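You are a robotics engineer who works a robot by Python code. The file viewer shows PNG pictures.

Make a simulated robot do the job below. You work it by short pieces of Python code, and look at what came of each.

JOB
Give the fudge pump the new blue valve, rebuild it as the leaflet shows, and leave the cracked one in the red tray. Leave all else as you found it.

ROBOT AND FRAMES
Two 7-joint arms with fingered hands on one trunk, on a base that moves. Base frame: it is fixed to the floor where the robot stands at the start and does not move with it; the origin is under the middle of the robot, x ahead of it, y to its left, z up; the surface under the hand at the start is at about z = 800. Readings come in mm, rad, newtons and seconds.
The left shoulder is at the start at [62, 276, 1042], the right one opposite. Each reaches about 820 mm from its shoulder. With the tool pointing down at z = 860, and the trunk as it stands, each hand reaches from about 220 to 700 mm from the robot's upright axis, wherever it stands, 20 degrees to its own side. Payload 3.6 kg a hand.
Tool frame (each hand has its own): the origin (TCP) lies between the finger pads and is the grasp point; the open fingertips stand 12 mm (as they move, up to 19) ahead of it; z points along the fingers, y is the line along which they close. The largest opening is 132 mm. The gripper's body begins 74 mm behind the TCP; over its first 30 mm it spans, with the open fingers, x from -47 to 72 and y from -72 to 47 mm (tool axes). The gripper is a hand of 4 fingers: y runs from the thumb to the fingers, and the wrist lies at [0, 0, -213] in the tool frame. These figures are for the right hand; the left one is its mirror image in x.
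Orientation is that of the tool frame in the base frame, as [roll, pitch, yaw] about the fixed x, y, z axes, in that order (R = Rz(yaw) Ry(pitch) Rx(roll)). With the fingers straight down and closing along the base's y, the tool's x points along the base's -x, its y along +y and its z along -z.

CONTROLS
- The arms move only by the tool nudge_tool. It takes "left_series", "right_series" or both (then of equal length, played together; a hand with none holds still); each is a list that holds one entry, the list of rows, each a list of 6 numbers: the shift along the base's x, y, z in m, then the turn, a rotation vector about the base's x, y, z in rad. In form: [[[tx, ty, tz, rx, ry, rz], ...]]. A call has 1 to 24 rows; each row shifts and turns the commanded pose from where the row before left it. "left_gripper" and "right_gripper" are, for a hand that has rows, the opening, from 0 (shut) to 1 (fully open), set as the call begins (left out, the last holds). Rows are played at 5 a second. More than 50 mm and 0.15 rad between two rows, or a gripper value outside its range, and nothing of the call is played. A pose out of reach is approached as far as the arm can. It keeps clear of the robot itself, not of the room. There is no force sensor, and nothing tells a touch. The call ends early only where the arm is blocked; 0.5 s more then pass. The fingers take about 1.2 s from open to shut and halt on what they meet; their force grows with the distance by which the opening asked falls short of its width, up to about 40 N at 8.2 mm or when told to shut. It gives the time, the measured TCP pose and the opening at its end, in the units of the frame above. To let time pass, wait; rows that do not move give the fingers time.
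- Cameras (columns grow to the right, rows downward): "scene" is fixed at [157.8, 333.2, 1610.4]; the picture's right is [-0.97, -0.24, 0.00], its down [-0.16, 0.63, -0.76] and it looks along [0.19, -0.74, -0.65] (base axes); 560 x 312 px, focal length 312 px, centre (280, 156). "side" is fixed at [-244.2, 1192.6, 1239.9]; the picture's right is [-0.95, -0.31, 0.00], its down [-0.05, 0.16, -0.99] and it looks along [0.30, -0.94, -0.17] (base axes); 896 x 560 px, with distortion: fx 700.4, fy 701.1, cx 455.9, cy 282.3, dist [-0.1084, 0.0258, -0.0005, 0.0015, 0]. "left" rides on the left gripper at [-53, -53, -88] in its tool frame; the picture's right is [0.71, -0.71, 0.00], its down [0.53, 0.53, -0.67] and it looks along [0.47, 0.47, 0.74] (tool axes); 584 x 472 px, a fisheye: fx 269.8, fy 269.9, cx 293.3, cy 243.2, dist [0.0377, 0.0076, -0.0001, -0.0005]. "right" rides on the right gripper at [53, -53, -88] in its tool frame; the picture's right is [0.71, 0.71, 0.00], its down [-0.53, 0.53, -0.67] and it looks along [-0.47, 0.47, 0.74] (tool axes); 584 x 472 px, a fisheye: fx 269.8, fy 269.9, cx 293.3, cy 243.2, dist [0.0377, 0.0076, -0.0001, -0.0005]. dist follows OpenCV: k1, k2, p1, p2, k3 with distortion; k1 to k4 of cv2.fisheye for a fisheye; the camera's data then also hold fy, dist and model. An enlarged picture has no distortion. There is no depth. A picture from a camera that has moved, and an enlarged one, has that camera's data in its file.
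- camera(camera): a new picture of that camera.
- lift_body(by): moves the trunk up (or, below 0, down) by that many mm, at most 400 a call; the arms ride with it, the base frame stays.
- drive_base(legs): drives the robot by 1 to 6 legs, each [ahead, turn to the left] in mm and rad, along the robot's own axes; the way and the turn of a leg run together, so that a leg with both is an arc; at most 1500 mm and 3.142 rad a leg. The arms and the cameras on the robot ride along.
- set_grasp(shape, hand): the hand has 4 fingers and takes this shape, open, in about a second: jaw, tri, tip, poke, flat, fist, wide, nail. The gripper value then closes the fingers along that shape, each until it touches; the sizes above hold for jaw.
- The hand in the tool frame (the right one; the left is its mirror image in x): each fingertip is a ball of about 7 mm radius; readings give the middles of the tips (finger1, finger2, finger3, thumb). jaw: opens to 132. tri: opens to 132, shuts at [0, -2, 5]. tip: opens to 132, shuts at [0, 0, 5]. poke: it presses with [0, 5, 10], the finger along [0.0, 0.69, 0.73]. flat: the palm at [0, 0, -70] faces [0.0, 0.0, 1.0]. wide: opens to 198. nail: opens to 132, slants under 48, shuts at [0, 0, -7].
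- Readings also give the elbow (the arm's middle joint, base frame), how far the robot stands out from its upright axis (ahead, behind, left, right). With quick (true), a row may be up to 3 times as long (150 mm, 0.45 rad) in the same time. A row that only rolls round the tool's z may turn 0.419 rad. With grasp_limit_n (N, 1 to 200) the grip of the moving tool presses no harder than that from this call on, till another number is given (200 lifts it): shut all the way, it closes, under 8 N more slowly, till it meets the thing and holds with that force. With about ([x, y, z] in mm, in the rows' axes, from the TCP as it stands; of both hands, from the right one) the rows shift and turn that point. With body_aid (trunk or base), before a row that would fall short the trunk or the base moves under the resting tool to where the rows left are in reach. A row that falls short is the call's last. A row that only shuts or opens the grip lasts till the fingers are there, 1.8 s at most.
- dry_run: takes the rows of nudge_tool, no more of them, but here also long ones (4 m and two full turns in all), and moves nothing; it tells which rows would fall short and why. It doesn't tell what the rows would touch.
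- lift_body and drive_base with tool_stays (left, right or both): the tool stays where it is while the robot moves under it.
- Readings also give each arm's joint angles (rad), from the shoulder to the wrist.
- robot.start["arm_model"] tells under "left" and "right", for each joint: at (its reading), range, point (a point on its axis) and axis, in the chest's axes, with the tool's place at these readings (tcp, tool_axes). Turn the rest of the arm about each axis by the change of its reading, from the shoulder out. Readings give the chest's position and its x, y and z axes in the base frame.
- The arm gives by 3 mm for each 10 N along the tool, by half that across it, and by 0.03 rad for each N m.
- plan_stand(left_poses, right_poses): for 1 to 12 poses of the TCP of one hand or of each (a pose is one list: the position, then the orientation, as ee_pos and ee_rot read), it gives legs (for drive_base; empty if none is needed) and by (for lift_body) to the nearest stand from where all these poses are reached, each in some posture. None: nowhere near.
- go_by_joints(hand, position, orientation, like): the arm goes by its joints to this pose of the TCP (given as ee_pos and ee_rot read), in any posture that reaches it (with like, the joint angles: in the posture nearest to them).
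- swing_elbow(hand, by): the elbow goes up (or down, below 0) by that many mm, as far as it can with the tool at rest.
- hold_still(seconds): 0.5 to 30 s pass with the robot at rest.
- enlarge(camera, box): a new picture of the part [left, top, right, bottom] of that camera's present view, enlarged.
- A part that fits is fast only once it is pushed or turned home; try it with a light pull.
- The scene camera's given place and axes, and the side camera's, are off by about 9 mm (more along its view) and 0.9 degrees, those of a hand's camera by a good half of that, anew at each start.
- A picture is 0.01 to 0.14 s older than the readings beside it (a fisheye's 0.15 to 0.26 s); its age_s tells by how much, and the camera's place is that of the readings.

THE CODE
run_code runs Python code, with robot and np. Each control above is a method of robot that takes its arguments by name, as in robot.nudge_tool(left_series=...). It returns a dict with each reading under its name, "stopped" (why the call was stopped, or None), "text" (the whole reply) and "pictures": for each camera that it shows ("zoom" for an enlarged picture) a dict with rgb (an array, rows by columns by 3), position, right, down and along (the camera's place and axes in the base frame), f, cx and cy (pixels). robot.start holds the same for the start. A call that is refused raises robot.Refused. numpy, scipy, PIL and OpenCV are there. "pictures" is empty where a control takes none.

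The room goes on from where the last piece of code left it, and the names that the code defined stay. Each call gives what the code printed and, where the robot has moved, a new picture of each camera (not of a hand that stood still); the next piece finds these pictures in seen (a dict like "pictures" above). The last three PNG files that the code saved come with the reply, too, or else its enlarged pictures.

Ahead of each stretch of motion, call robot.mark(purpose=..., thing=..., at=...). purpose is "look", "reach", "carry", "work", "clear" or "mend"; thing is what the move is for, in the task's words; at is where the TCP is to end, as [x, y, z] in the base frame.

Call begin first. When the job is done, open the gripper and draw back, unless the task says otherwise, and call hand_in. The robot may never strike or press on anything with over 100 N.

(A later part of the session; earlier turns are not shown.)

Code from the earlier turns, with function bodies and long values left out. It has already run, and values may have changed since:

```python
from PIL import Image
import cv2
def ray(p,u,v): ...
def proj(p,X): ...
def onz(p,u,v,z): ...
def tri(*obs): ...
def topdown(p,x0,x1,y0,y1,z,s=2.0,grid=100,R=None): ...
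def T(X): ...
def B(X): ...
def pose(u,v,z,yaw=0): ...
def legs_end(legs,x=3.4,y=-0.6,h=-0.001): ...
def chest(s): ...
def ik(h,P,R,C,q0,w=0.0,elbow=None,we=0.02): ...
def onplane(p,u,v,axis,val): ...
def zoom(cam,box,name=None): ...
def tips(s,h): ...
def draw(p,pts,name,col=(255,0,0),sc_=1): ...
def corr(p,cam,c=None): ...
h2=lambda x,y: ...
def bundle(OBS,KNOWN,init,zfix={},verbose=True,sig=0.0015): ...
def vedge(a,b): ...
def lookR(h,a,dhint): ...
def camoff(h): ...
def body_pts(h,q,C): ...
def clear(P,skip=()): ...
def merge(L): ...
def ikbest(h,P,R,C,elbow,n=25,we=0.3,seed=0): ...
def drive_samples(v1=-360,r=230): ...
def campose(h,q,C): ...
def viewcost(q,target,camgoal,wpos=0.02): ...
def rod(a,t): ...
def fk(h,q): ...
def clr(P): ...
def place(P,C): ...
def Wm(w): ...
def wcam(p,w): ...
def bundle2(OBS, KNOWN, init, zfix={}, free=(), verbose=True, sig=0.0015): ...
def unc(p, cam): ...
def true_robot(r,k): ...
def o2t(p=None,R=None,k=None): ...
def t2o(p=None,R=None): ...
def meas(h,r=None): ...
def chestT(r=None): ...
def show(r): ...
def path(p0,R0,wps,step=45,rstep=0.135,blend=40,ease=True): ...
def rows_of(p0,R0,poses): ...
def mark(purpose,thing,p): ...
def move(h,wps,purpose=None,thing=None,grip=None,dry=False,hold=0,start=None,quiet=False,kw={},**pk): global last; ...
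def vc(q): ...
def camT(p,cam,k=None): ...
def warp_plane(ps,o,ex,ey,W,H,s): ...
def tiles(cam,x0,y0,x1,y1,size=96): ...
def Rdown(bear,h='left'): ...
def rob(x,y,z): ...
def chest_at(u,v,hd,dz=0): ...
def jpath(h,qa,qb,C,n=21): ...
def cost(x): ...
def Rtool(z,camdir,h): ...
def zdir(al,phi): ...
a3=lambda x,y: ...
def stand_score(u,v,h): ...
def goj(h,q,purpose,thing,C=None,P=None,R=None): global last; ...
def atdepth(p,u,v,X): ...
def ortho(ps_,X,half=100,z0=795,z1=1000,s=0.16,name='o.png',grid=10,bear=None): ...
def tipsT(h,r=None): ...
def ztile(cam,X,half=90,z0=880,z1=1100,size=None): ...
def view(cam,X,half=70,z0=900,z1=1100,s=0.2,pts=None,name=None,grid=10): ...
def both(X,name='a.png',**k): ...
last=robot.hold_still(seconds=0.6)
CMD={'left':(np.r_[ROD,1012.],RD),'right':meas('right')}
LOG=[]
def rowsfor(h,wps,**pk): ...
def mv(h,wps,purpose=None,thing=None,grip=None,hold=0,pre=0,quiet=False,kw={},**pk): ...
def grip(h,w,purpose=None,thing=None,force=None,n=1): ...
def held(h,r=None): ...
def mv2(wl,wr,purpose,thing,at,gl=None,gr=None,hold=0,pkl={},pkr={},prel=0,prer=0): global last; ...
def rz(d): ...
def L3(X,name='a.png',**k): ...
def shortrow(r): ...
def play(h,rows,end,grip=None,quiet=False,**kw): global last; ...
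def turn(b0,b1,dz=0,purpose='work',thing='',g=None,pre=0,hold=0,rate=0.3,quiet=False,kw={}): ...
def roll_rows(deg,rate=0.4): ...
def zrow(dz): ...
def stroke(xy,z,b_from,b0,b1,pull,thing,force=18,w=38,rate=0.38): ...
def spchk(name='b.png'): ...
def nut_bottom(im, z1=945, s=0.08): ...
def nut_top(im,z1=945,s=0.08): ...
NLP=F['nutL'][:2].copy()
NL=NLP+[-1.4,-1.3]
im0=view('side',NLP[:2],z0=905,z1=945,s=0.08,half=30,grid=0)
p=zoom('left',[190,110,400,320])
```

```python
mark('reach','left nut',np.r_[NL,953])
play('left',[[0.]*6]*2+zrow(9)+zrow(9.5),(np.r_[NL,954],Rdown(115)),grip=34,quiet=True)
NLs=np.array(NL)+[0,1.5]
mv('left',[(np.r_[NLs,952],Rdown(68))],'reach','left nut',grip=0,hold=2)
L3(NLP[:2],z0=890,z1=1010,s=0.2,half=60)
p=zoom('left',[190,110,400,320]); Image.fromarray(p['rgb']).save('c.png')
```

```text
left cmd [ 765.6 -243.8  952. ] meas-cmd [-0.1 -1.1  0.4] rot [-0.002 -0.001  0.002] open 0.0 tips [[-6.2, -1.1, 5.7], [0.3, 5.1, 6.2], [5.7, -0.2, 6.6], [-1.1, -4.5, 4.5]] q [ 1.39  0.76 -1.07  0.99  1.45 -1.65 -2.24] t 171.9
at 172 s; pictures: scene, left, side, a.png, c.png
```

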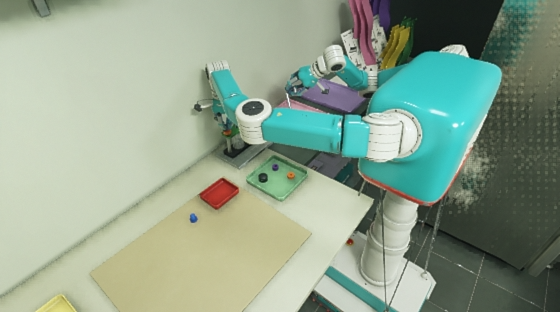

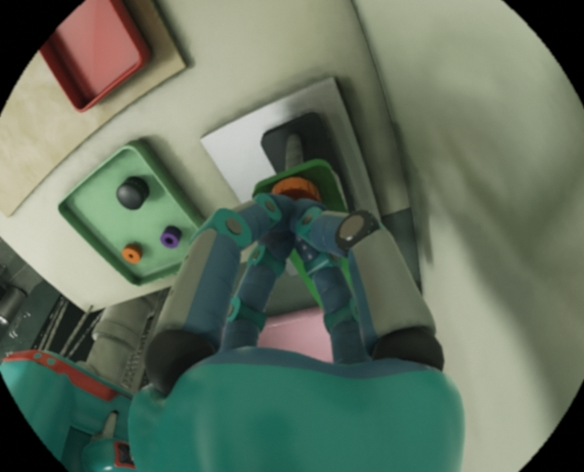

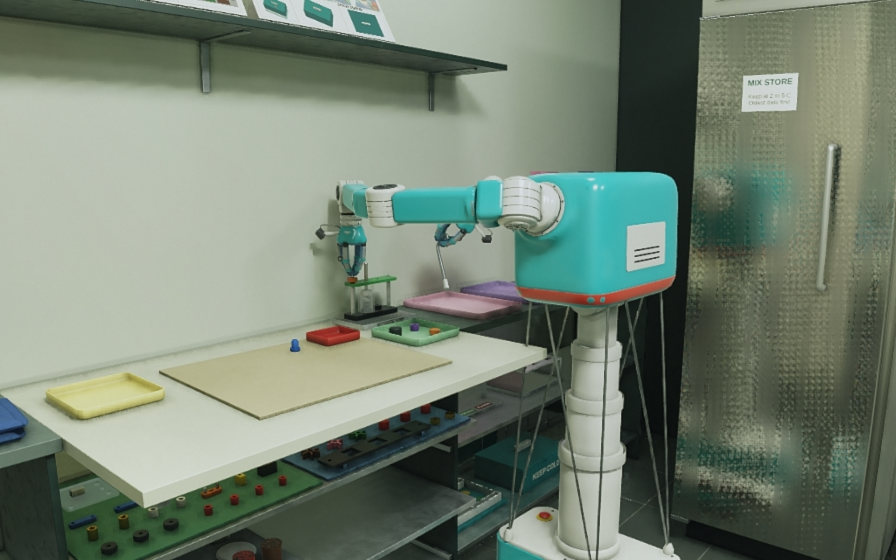

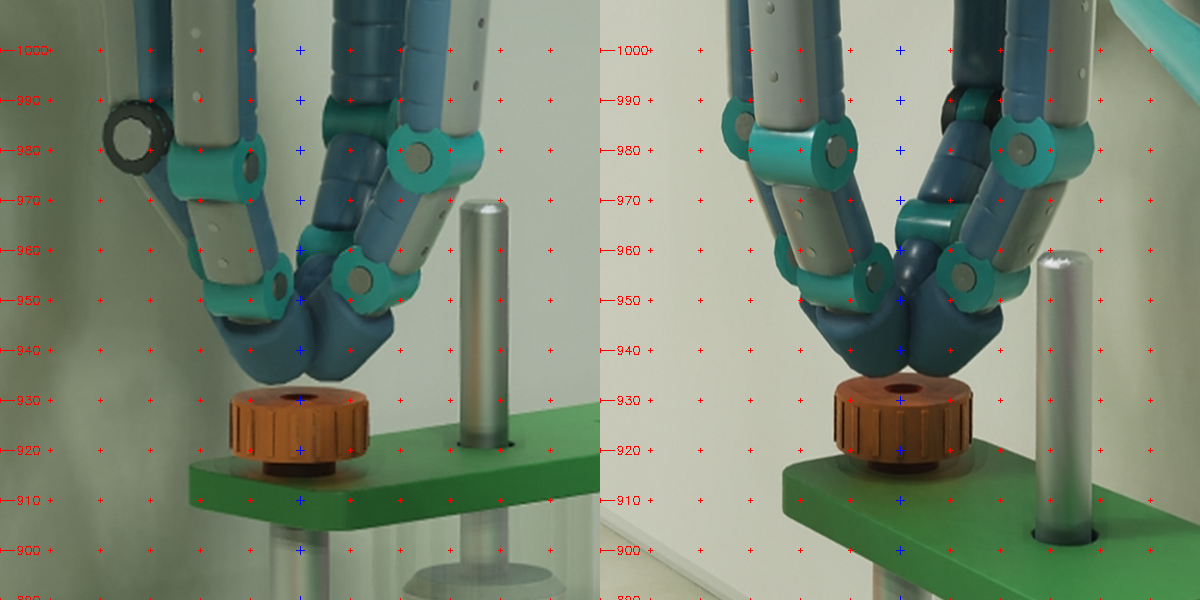

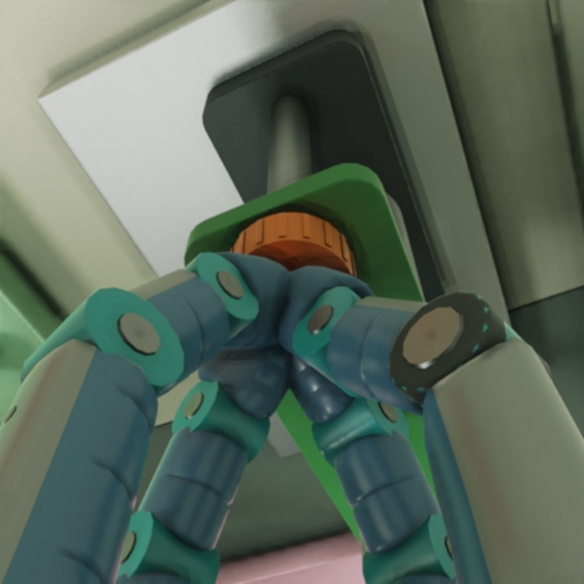

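```python
def nutim(X=None): return view('side',(NLP if X is None else X)[:2],z0=905,z1=945,s=0.08,half=30,grid=0)
imA=nutim(); print('bottom',nut_bottom(imA))
mv('left',[(np.r_[NLs-[0,0.5],944.5],Rdown(68))],'work','left nut',hold=1)
imB=nutim()
turn(68,150,thing='left nut',rate=0.3,hold=1)
imC=nutim(); print('bottom',nut_bottom(imB),nut_bottom(imC))
Image.fromarray(np.hstack([imA,imB,imC])).save('b.png')
L3(NLP[:2],z0=890,z1=1010,s=0.2,half=60)
```

```text
bottom 914.36
left cmd [ 765.6 -244.3  944.5] meas-cmd [ 0.4 -1.6  2.7] rot [-0.001 -0.002  0.002] open 0.0 tips [[-7.3, -0.7, 4.9], [0.3, 5.1, 6.2], [5.7, -0.2, 6.6], [-1.1, -4.5, 4.5]] q [ 1.38  0.75 -1.07  0.99  1.45 -1.64 -2.24] t 172.8
left cmd [ 765.6 -244.3  944.5] meas-cmd [ 0.7 -2.   2.6] rot [-0.005 -0.003  0.   ] open 0.0 tips [[-7.3, -0.7, 4.9], [0.3, 5.1, 6.2], [5.7, -0.2, 6.6], [-1.1, -4.5, 4.5]] q [ 1.37  0.75 -1.06  0.99  1.44 -1.65 -0.81] t 174.7
bottom 914.36 914.36
at 175 s; pictures: scene, left, side, a.png
```

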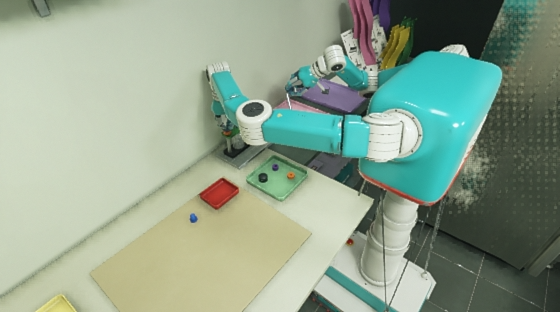

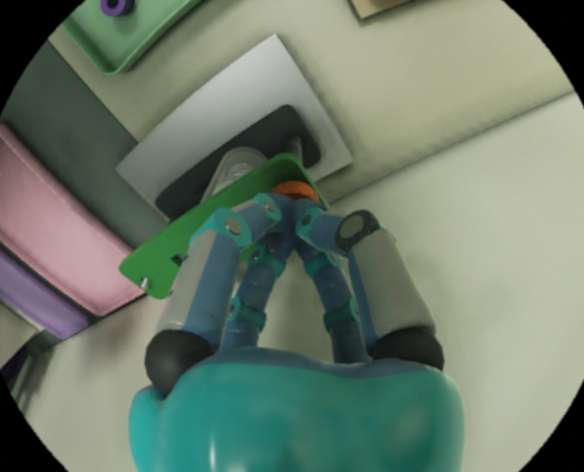

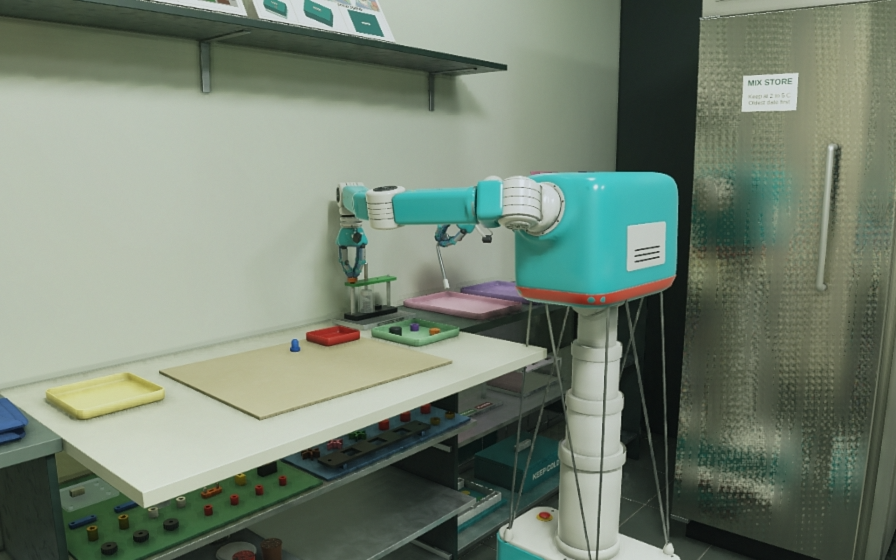

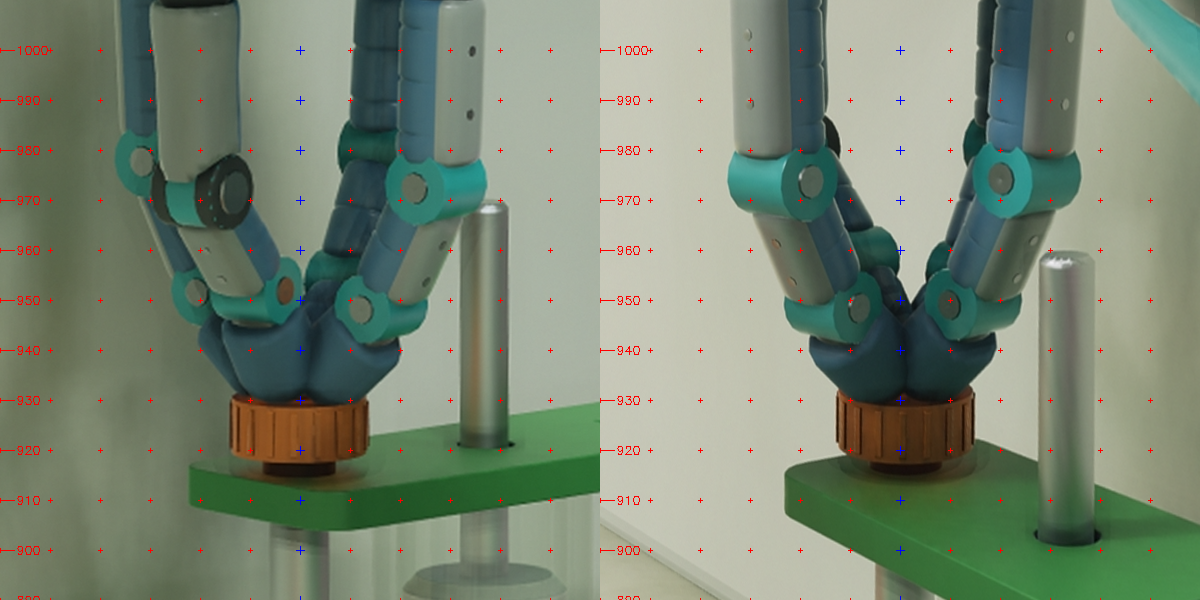

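View b.png

```text
The path b.png is not an absolute path, it should start with `/`. Maybe you meant /b.png?
```

```python
Image.fromarray(np.hstack([imB[150:420,150:600],imC[150:420,150:600]])).resize((1800,540)).save('b.png')
for im in (imA,imB,imC):
    g=im[:,300:450].astype(float).sum(2).mean(1)
    seg=g[330:400]; print(np.round(seg[::2]).astype(int))
```

```text
[215 213 214 216 223 226 210 160  97  49  38  51  57  57  56  56  56  56  57  57  57  56  56  57  64  79  94 104 109 112 121 131 139 144 148]
[215 213 213 217 223 227 210 160  97  49  39  51  57  57  56  56  56  56  56  56  56  56  55  57  65  79  93 104 108 111 120 130 139 143 147]
[215 213 214 217 224 228 211 161  97  49  38  51  57  57  56  56  56  56  56  56  56  56  55  56  64  79  94 104 108 112 121 130 139 144 146]
at 175 s; pictures: b.png
```

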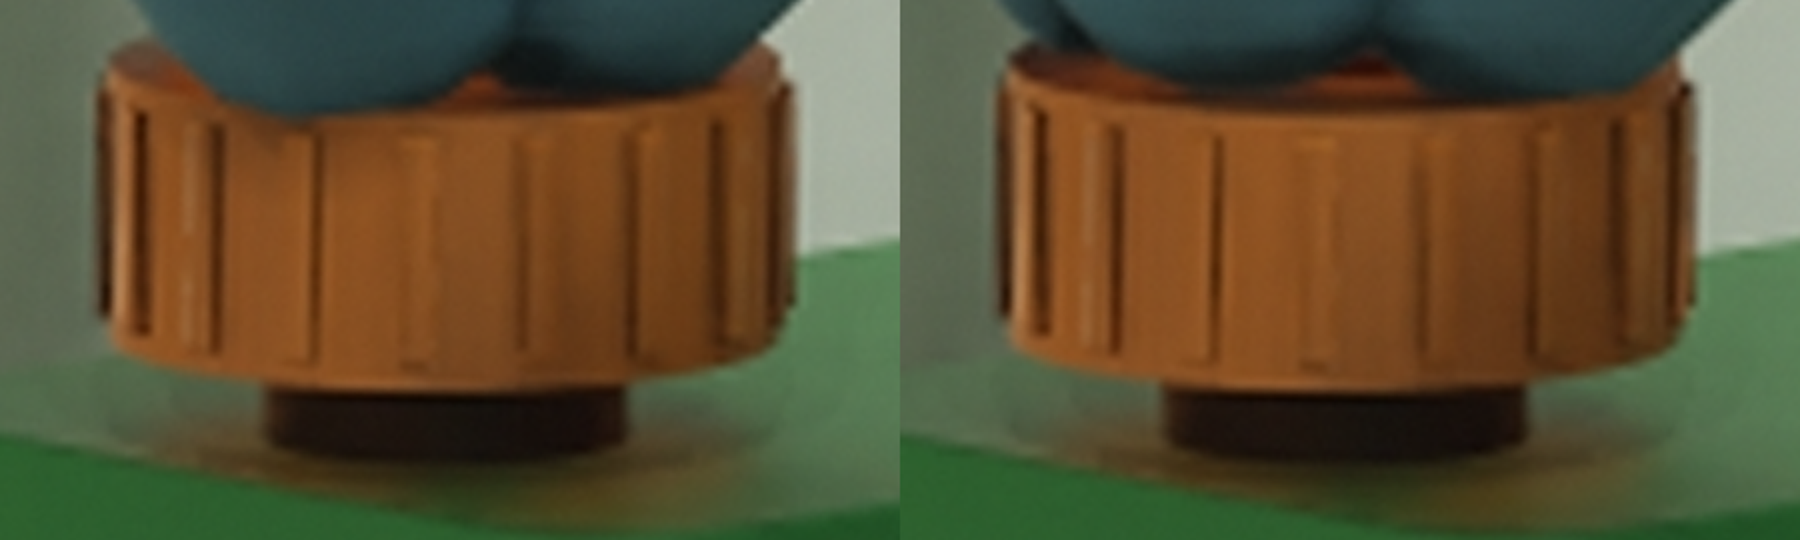

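```python
Image.fromarray(np.hstack([im0[120:420,150:600],imA[120:420,150:600]])).resize((1800,600)).save('b.png')
for im in (im0,imA):
    g=im[:,385:420].astype(float).sum(2).mean(1)
    print(np.round(g[336:390:1]).astype(int))
    print(np.round(g[150:210:2]).astype(int))
```

```text
[117 119 123 128 132 136 138 133 125 110  91  73  55  43  38  38  42  46  48  49  50  49  49  48  49  49  49  50  50  50  50  51  51  51  51  52  52  53  51
  48  46  45  45  49  54  62  70  79  87  92  96  96  97 100]
[197 207 234 264 283 290 297 296 294 302 302 280 245 213 190 179 169 164 180 222 267 296 299 292 289 287 285 287 273 237]
[204 204 203 203 201 197 193 177 159 133 105  82  57  43  35  36  43  48  51  53  52  51  51  52  52  52  52  52  52  52  52  52  53  54  54  53  53  53  54
  52  51  50  50  55  61  70  78  86  95 101 105 104 104 107]
[484 436 355 284 258 265 263 258 255 261 257 225 174 130 109 114 127 143 172 211 242 259 257 248 244 245 246 247 247 249]
at 175 s; pictures: b.png
```

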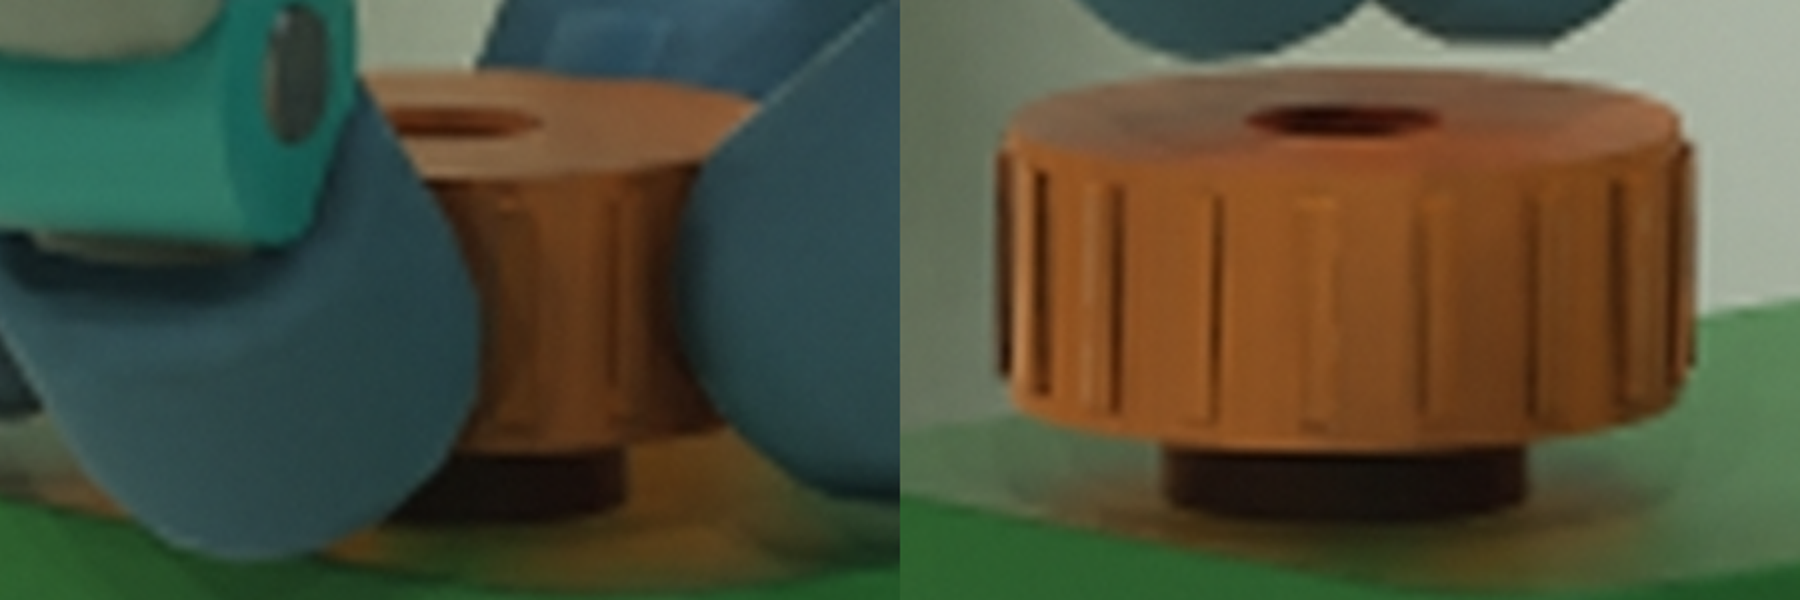

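```python
mark('reach','left nut',np.r_[NL,940.5])
NLs=np.array(NL)+[0,1.5]
end=(np.r_[NLs,952],Rdown(68))
play('left',[[0,0.0005,0.0075,0,0,0]]+roll_rows(68-150,0.38)+[[0.]*6],end,grip=13)
mv('left',[(np.r_[NLs,940.5],Rdown(68))],'work','left nut',hold=1,step=6)
imB=nutim()
L3(NLP[:2],z0=890,z1=1010,s=0.2,half=60)
p=zoom('left',[190,110,400,320]); Image.fromarray(p['rgb']).save('c.png')
```

```text
left cmd [ 765.6 -243.8  952. ] meas-cmd [ 0.6 -0.3 -1. ] rot [0.003 0.003 0.001] open 12.1 tips [[-13.3, 0.1, 5.0], [0.1, 12.5, 6.2], [12.7, 0.3, 5.0], [-0.1, -13.4, 4.3]] q [ 1.4   0.76 -1.09  0.98  1.47 -1.64 -2.25] t 176.6
left cmd [ 765.6 -243.8  940.5] meas-cmd [-0.  -1.6  4.2] rot [0.001 0.001 0.001] open 12.7 tips [[-13.3, 0.1, 5.0], [0.6, 12.7, 5.0], [13.0, 0.5, 4.9], [-0.1, -13.4, 4.3]] q [ 1.38  0.75 -1.09  0.99  1.46 -1.63 -2.24] t 177.7
at 178 s; pictures: scene, left, side, a.png, c.png
```

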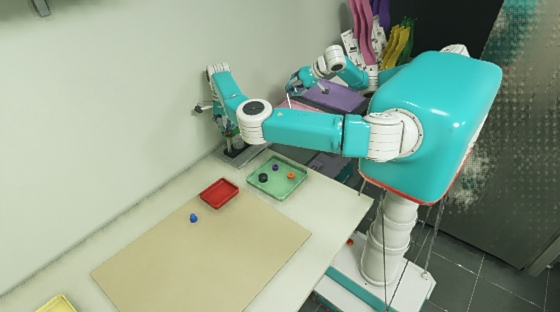

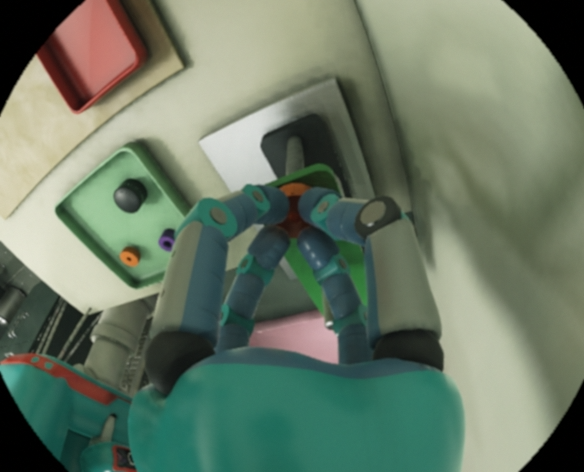

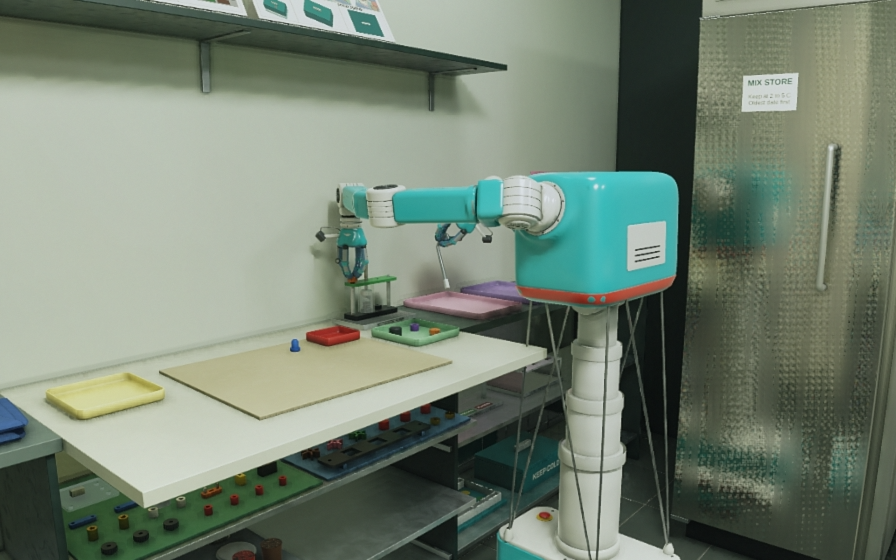

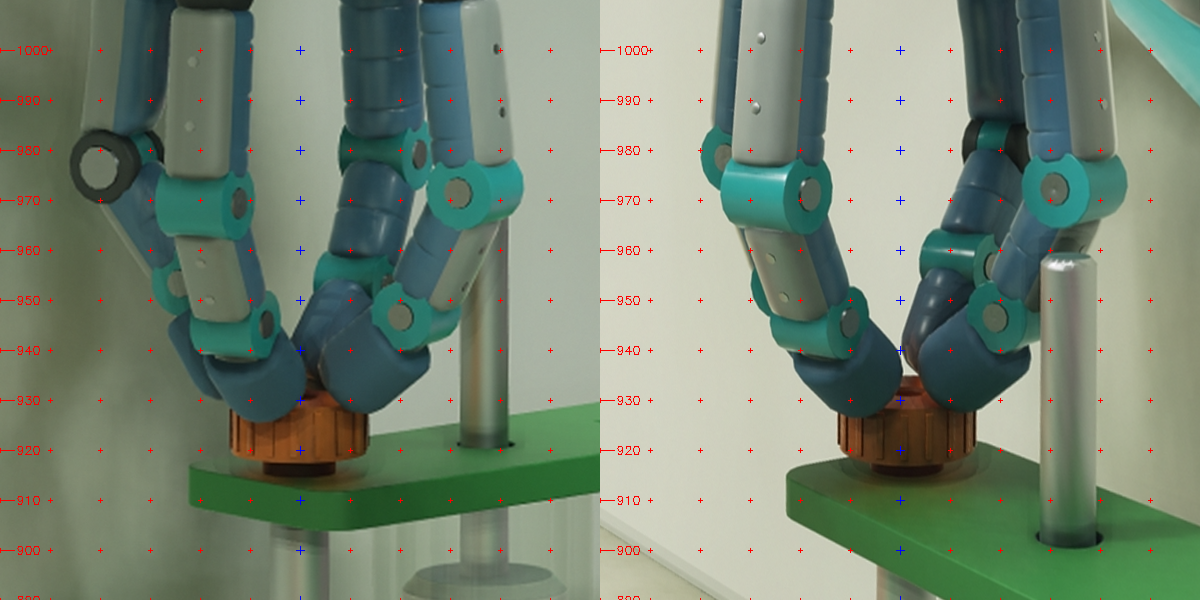

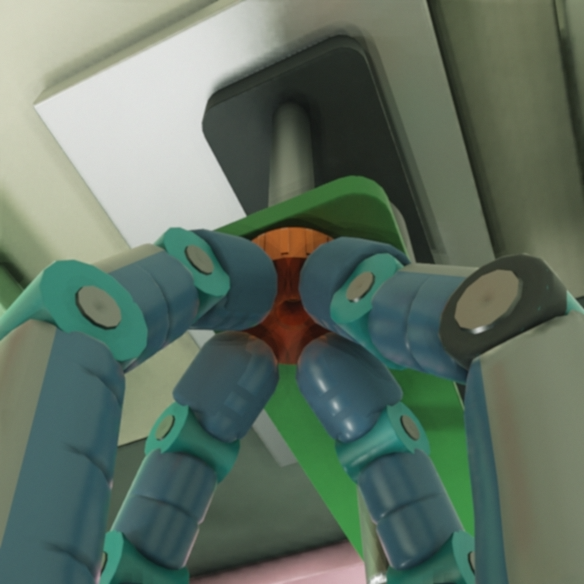

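```python
def nut_edge(im,cols=(340,410),z1=945,s=0.08,lo=280,hi=400):
    # height of the lower edge of the nut's ribbed body (bright above, dark hub below)
    g=im[:,cols[0]:cols[1],0].astype(float).mean(1); g=np.convolve(g,np.ones(3)/3,'same'); d=-(g[lo+2:hi+2]-g[lo-2:hi-2]); i=d.argmax(); w=np.clip(d[max(i-3,0):i+4],0,None)
    return round(z1-(lo+max(i-3,0)+(w*np.arange(len(w))).sum()/w.sum())*s,2)
print(nut_edge(imA),nut_edge(imB))
turn(68,178,thing='left nut',rate=0.3,hold=1)
imC=nutim(); print(nut_edge(imC))
Image.fromarray(np.hstack([imB[150:420,150:600],imC[150:420,150:600]])).resize((1800,540)).save('b.png')
L3(NLP[:2],z0=890,z1=1010,s=0.2,half=60)
```

```text
917.38 917.38
left cmd [ 765.6 -243.8  940.5] meas-cmd [-0.2 -2.3  4.9] rot [-0.005 -0.002 -0.005] open 12.3 tips [[-13.3, 0.1, 5.0], [0.6, 12.7, 5.0], [13.0, 0.5, 4.9], [-0.1, -13.4, 4.3]] q [ 1.36  0.74 -1.02  0.99  1.41 -1.67 -0.33] t 180.0
917.72
at 180 s; pictures: scene, left, side, b.png, a.png
```

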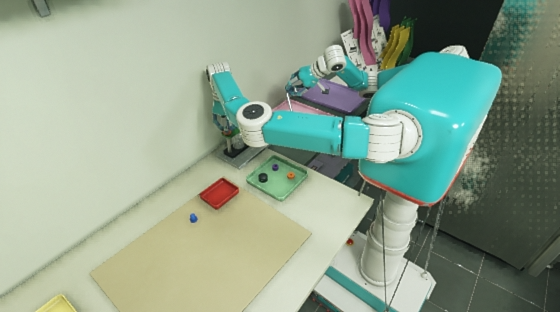

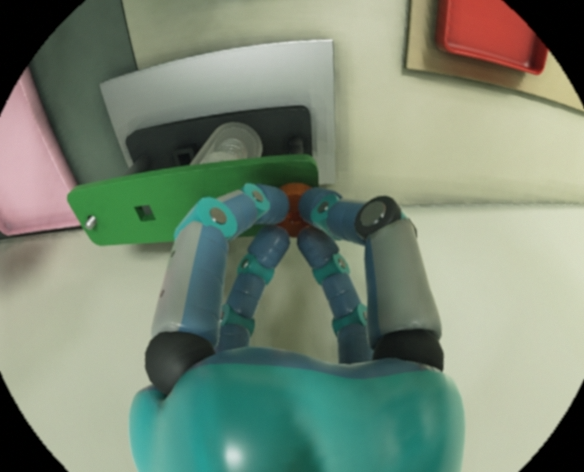

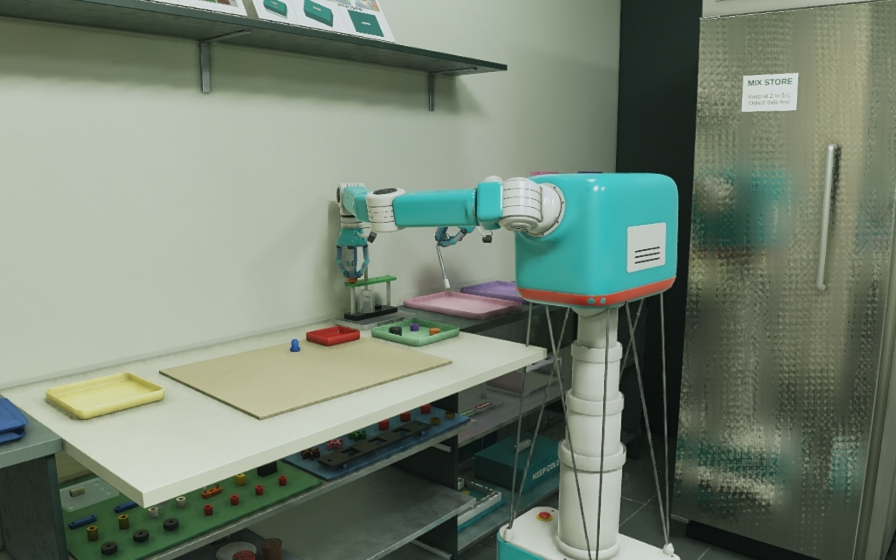

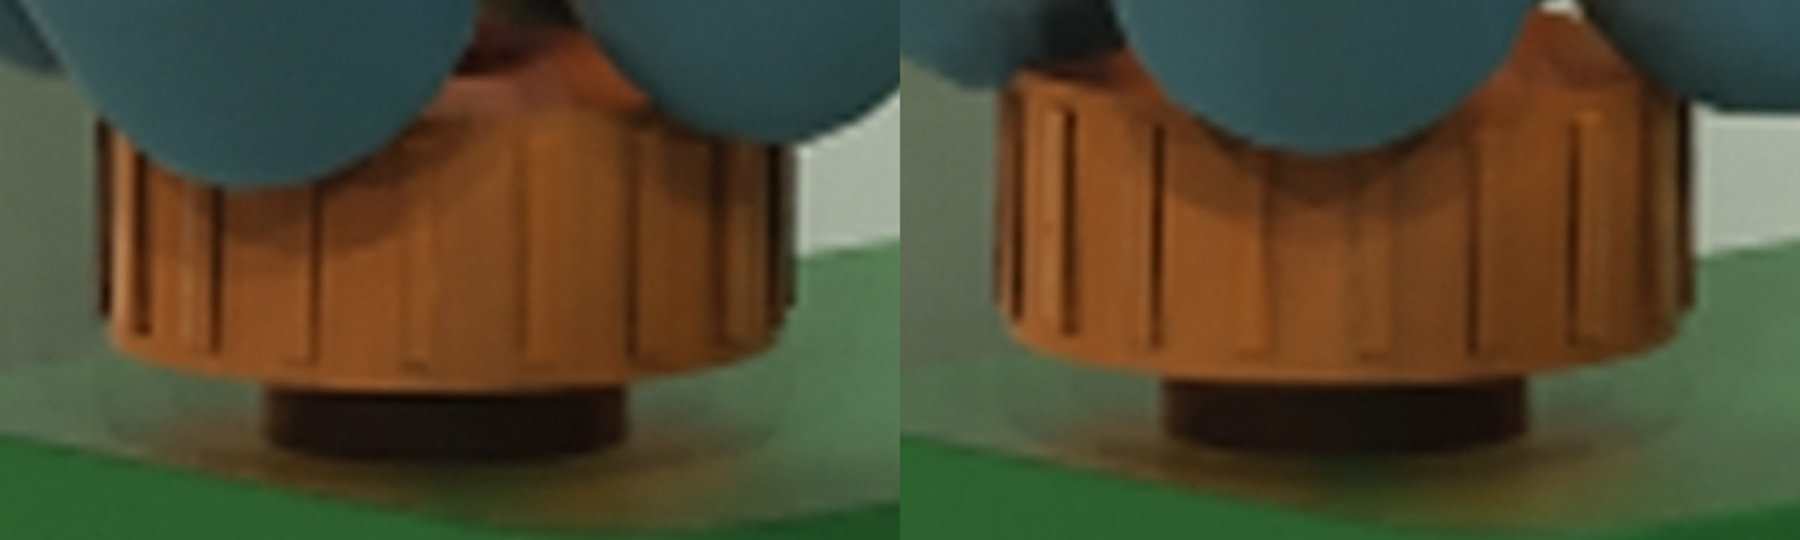

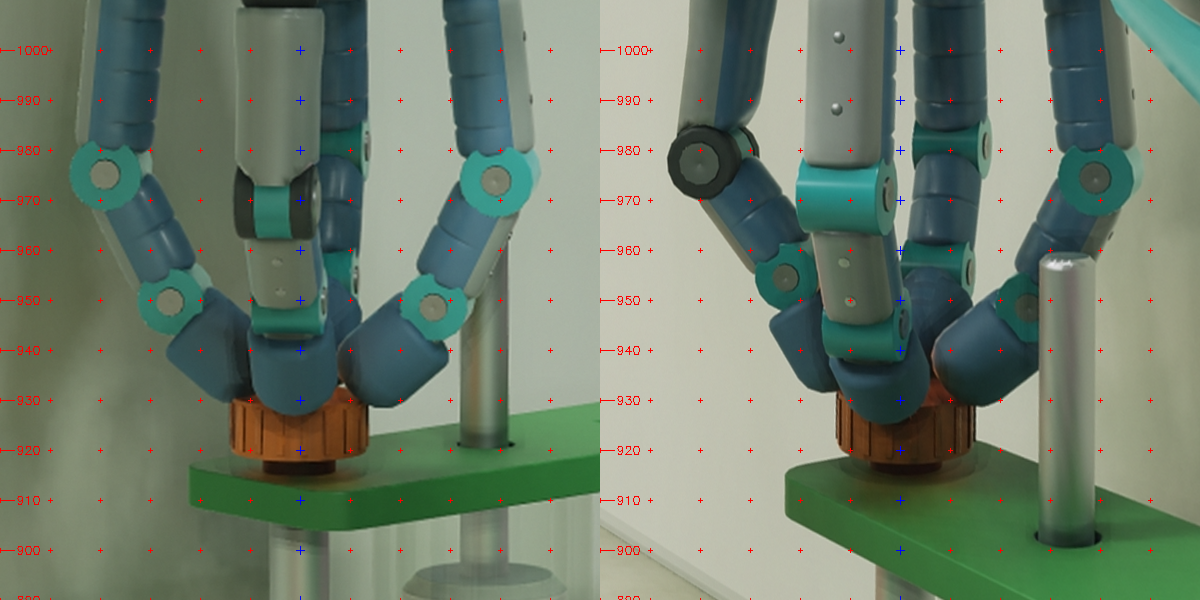

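```python
def spin(xy,zp,b_from,b0,b1,thing,up=9.0,rate=0.36,dz=0):
    """lift the tips off the nut, turn back to b0, set them on its rim at zp, turn to b1"""
    p=CMD['left'][0]
    end=(np.r_[xy,zp+up],Rdown(b0)); mark('reach',thing,np.r_[xy,zp])
    d=(t2o(np.r_[xy,zp+up])[0]-t2o(p)[0]) if False else None
    play('left',zrow(zp+up-p[2])+[[0.]*6]+roll_rows(b0-b_from)+zrow(-up*0.6)+zrow(-up*0.4),(np.r_[p[:2],zp],Rdown(b0)),quiet=True)
    end=(np.r_[p[:2],zp],Rdown(b1)); mark('work',thing,end[0])
    play('left',roll_rows(b1-b0,rate),end,quiet=True)
    print('meas-cmd',(meas('left')[0]-end[0]).round(1),'open',last['left_opening'],'t',last['time'])
turn(178,296,thing='left nut',rate=0.33)
e=nut_edge(nutim()); print(e)
spin(NLs,941.2,296,66,296,'left nut')
e=nut_edge(nutim()); print(e)
L3(NLP[:2],z0=890,z1=1010,s=0.2,half=60); spchk('c.png')
```

```text
left cmd [ 765.6 -243.8  940.5] meas-cmd [ 1.1 -1.9  4.7] rot [ 0.001 -0.009  0.   ] open 12.3 tips [[-13.9, 0.4, 6.2], [0.8, 13.6, 6.1], [13.0, 0.5, 4.9], [-0.1, -13.4, 4.3]] q [ 1.33  0.72 -0.94  0.99  1.33 -1.7   1.73] t 182.1
918.04
meas-cmd [ 2.3 -1.3  5.9] open 12.9 t 188.9
918.6
right hand 15.5 [[12.0, 0.7, 3.9], [0.3, 12.2, 4.3], [-5.2, 0.8, 0.0], [0.3, -4.7, -0.1]]
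at 189 s; pictures: scene, left, side, a.png, c.png
```

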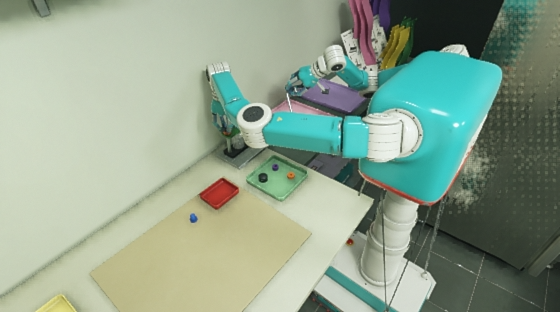

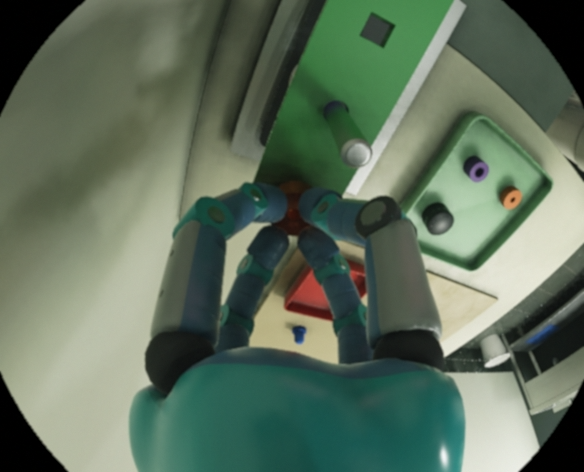

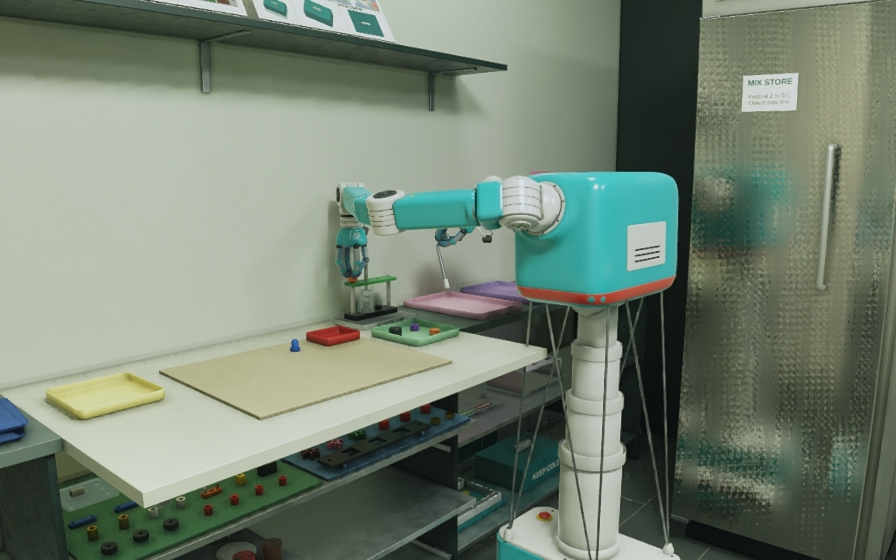

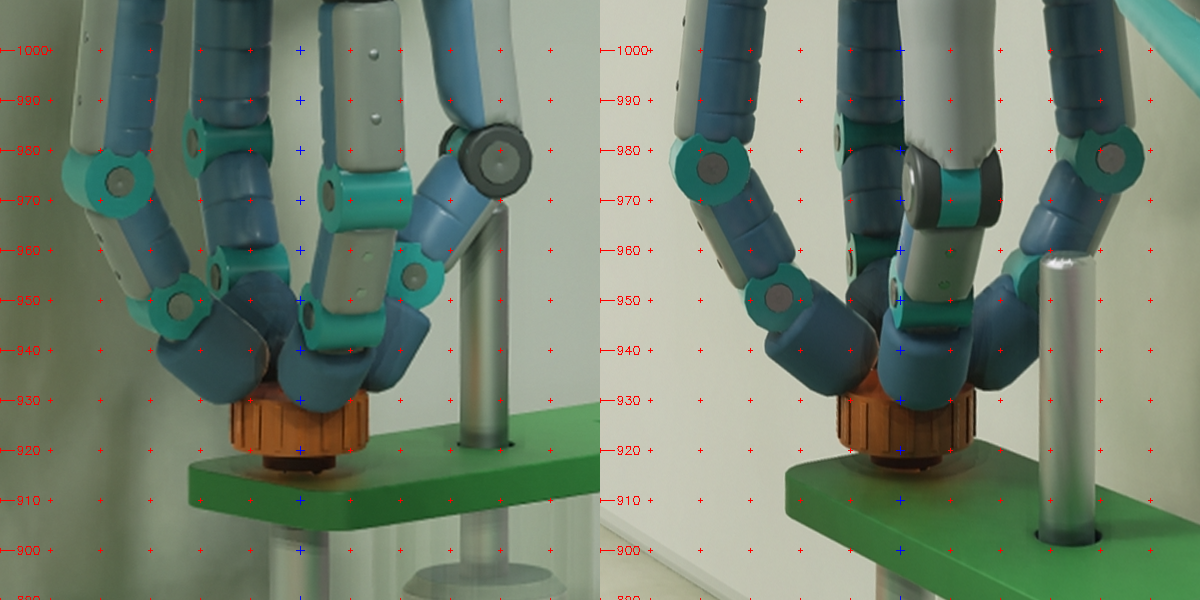

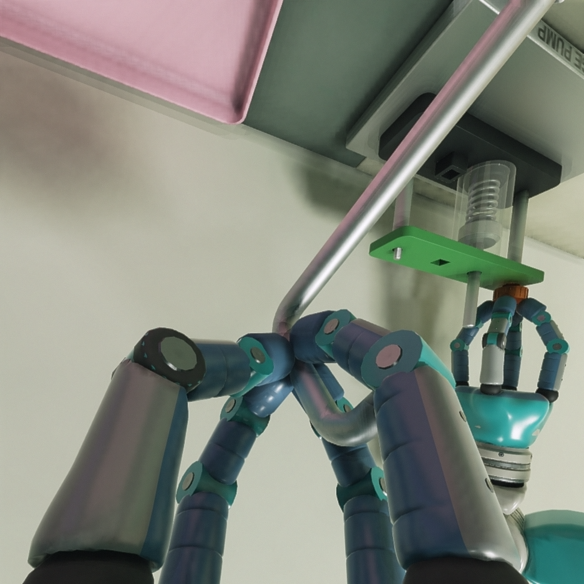

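```python
p=zoom('side',[410,205,510,305]); a=p['rgb']
p=zoom('right',[220,170,380,330]); b=p['rgb']
p=zoom('scene',[270,55,335,120]); c=p['rgb']
Image.fromarray(np.hstack([cv2.resize(x,(600,600)) for x in (a,b,c)])).save('a.png')
for h,e,r in LOG[-14:]: print(r['time'],r['right_opening'],r['right_fingertips'])
```

```text
163.4 16.1 [[7.3, -0.3, 2.8], [-0.2, 9.3, 2.5], [-11.4, 0.1, 3.1], [0.0, -11.5, 3.7]]
164.3 16.2 [[7.3, -0.3, 2.8], [-0.2, 9.3, 2.5], [-11.4, 0.1, 3.1], [0.0, -11.5, 3.7]]
165.8 14.2 [[11.7, -0.5, 5.6], [0.8, 11.8, 4.4], [-3.7, 0.4, 0.0], [0.4, -6.2, 0.9]]
167.5 15.0 [[11.7, -0.5, 5.6], [-0.2, 10.1, 2.8], [-3.7, 0.4, 0.0], [0.3, -4.7, -0.1]]
169.4 15.1 [[11.7, -0.5, 5.6], [-0.2, 10.1, 2.8], [-3.7, 0.4, 0.0], [0.3, -4.7, -0.1]]
171.9 15.1 [[11.7, -0.5, 5.6], [0.3, 12.2, 4.3], [-3.7, 0.4, 0.0], [0.3, -4.7, -0.1]]
172.8 15.4 [[11.7, -0.5, 5.6], [0.3, 12.2, 4.3], [-3.7, 0.4, 0.0], [0.3, -4.7, -0.1]]
174.7 15.4 [[12.4, 0.2, 3.8], [0.3, 12.2, 4.3], [-5.2, 0.8, 0.0], [0.3, -4.7, -0.1]]
176.6 15.4 [[12.4, 0.2, 3.8], [0.3, 12.2, 4.3], [-5.2, 0.8, 0.0], [0.3, -4.7, -0.1]]
177.7 15.5 [[12.4, 0.2, 3.8], [0.3, 12.2, 4.3], [-5.2, 0.8, 0.0], [0.3, -4.7, -0.1]]
180.0 15.0 [[12.4, 0.2, 3.8], [0.3, 12.2, 4.3], [-5.2, 0.8, 0.0], [0.3, -4.7, -0.1]]
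182.1 15.0 [[11.9, 0.1, 5.0], [0.3, 12.2, 4.3], [-5.2, 0.8, 0.0], [0.3, -4.7, -0.1]]
185.8 15.5 [[12.0, 0.7, 3.9], [0.3, 12.2, 4.3], [-5.2, 0.8, 0.0], [0.3, -4.7, -0.1]]
188.9 15.5 [[12.0, 0.7, 3.9], [0.3, 12.2, 4.3], [-5.2, 0.8, 0.0], [0.3, -4.7, -0.1]]
at 189 s; pictures: a.png
```

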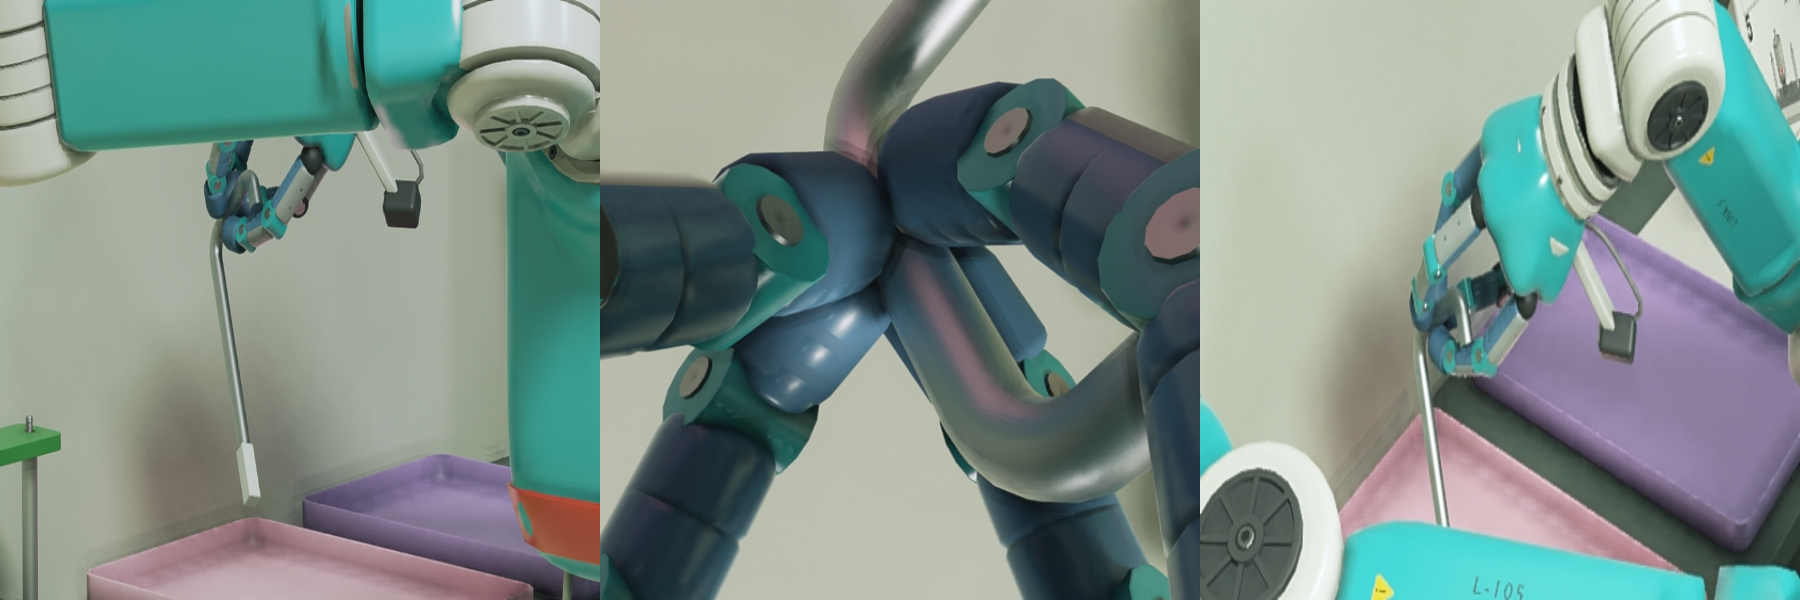

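```python
SPH=[]
def sp_log():
    p=zoom('right',[120,0,500,380]); SPH.append((last['time'],p['rgb'])); print('right',last['right_opening'],last['right_fingertips'])
def sp_cmp(i=0,j=-1,name='c.png'):
    a=cv2.cvtColor(SPH[i][1],cv2.COLOR_RGB2GRAY); b=cv2.cvtColor(SPH[j][1],cv2.COLOR_RGB2GRAY)
    Image.fromarray(np.hstack([SPH[j][1],np.dstack([a,b,b])])).save(name); print('spout pictures at',SPH[i][0],SPH[j][0])
sp_log()
for k,zp in enumerate([941.9,942.5]):
    spin(NLs,zp,296,66,296,'left nut')
    print(nut_edge(nutim()))
sp_log(); sp_cmp()
L3(NLP[:2],z0=890,z1=1010,s=0.2,half=60)
```

```text
right 15.5 [[12.0, 0.7, 3.9], [0.3, 12.2, 4.3], [-5.2, 0.8, 0.0], [0.3, -4.7, -0.1]]
meas-cmd [ 1.1 -0.9  6.8] open 12.9 t 195.7
919.32
meas-cmd [ 1.3 -0.7  6.4] open 13.2 t 202.7
919.81
right 15.4 [[12.0, 0.1, 2.9], [0.3, 12.2, 4.3], [-5.2, 0.8, 0.0], [0.3, -4.7, -0.1]]
spout pictures at 188.9 202.7
at 203 s; pictures: scene, side, c.png, a.png
```

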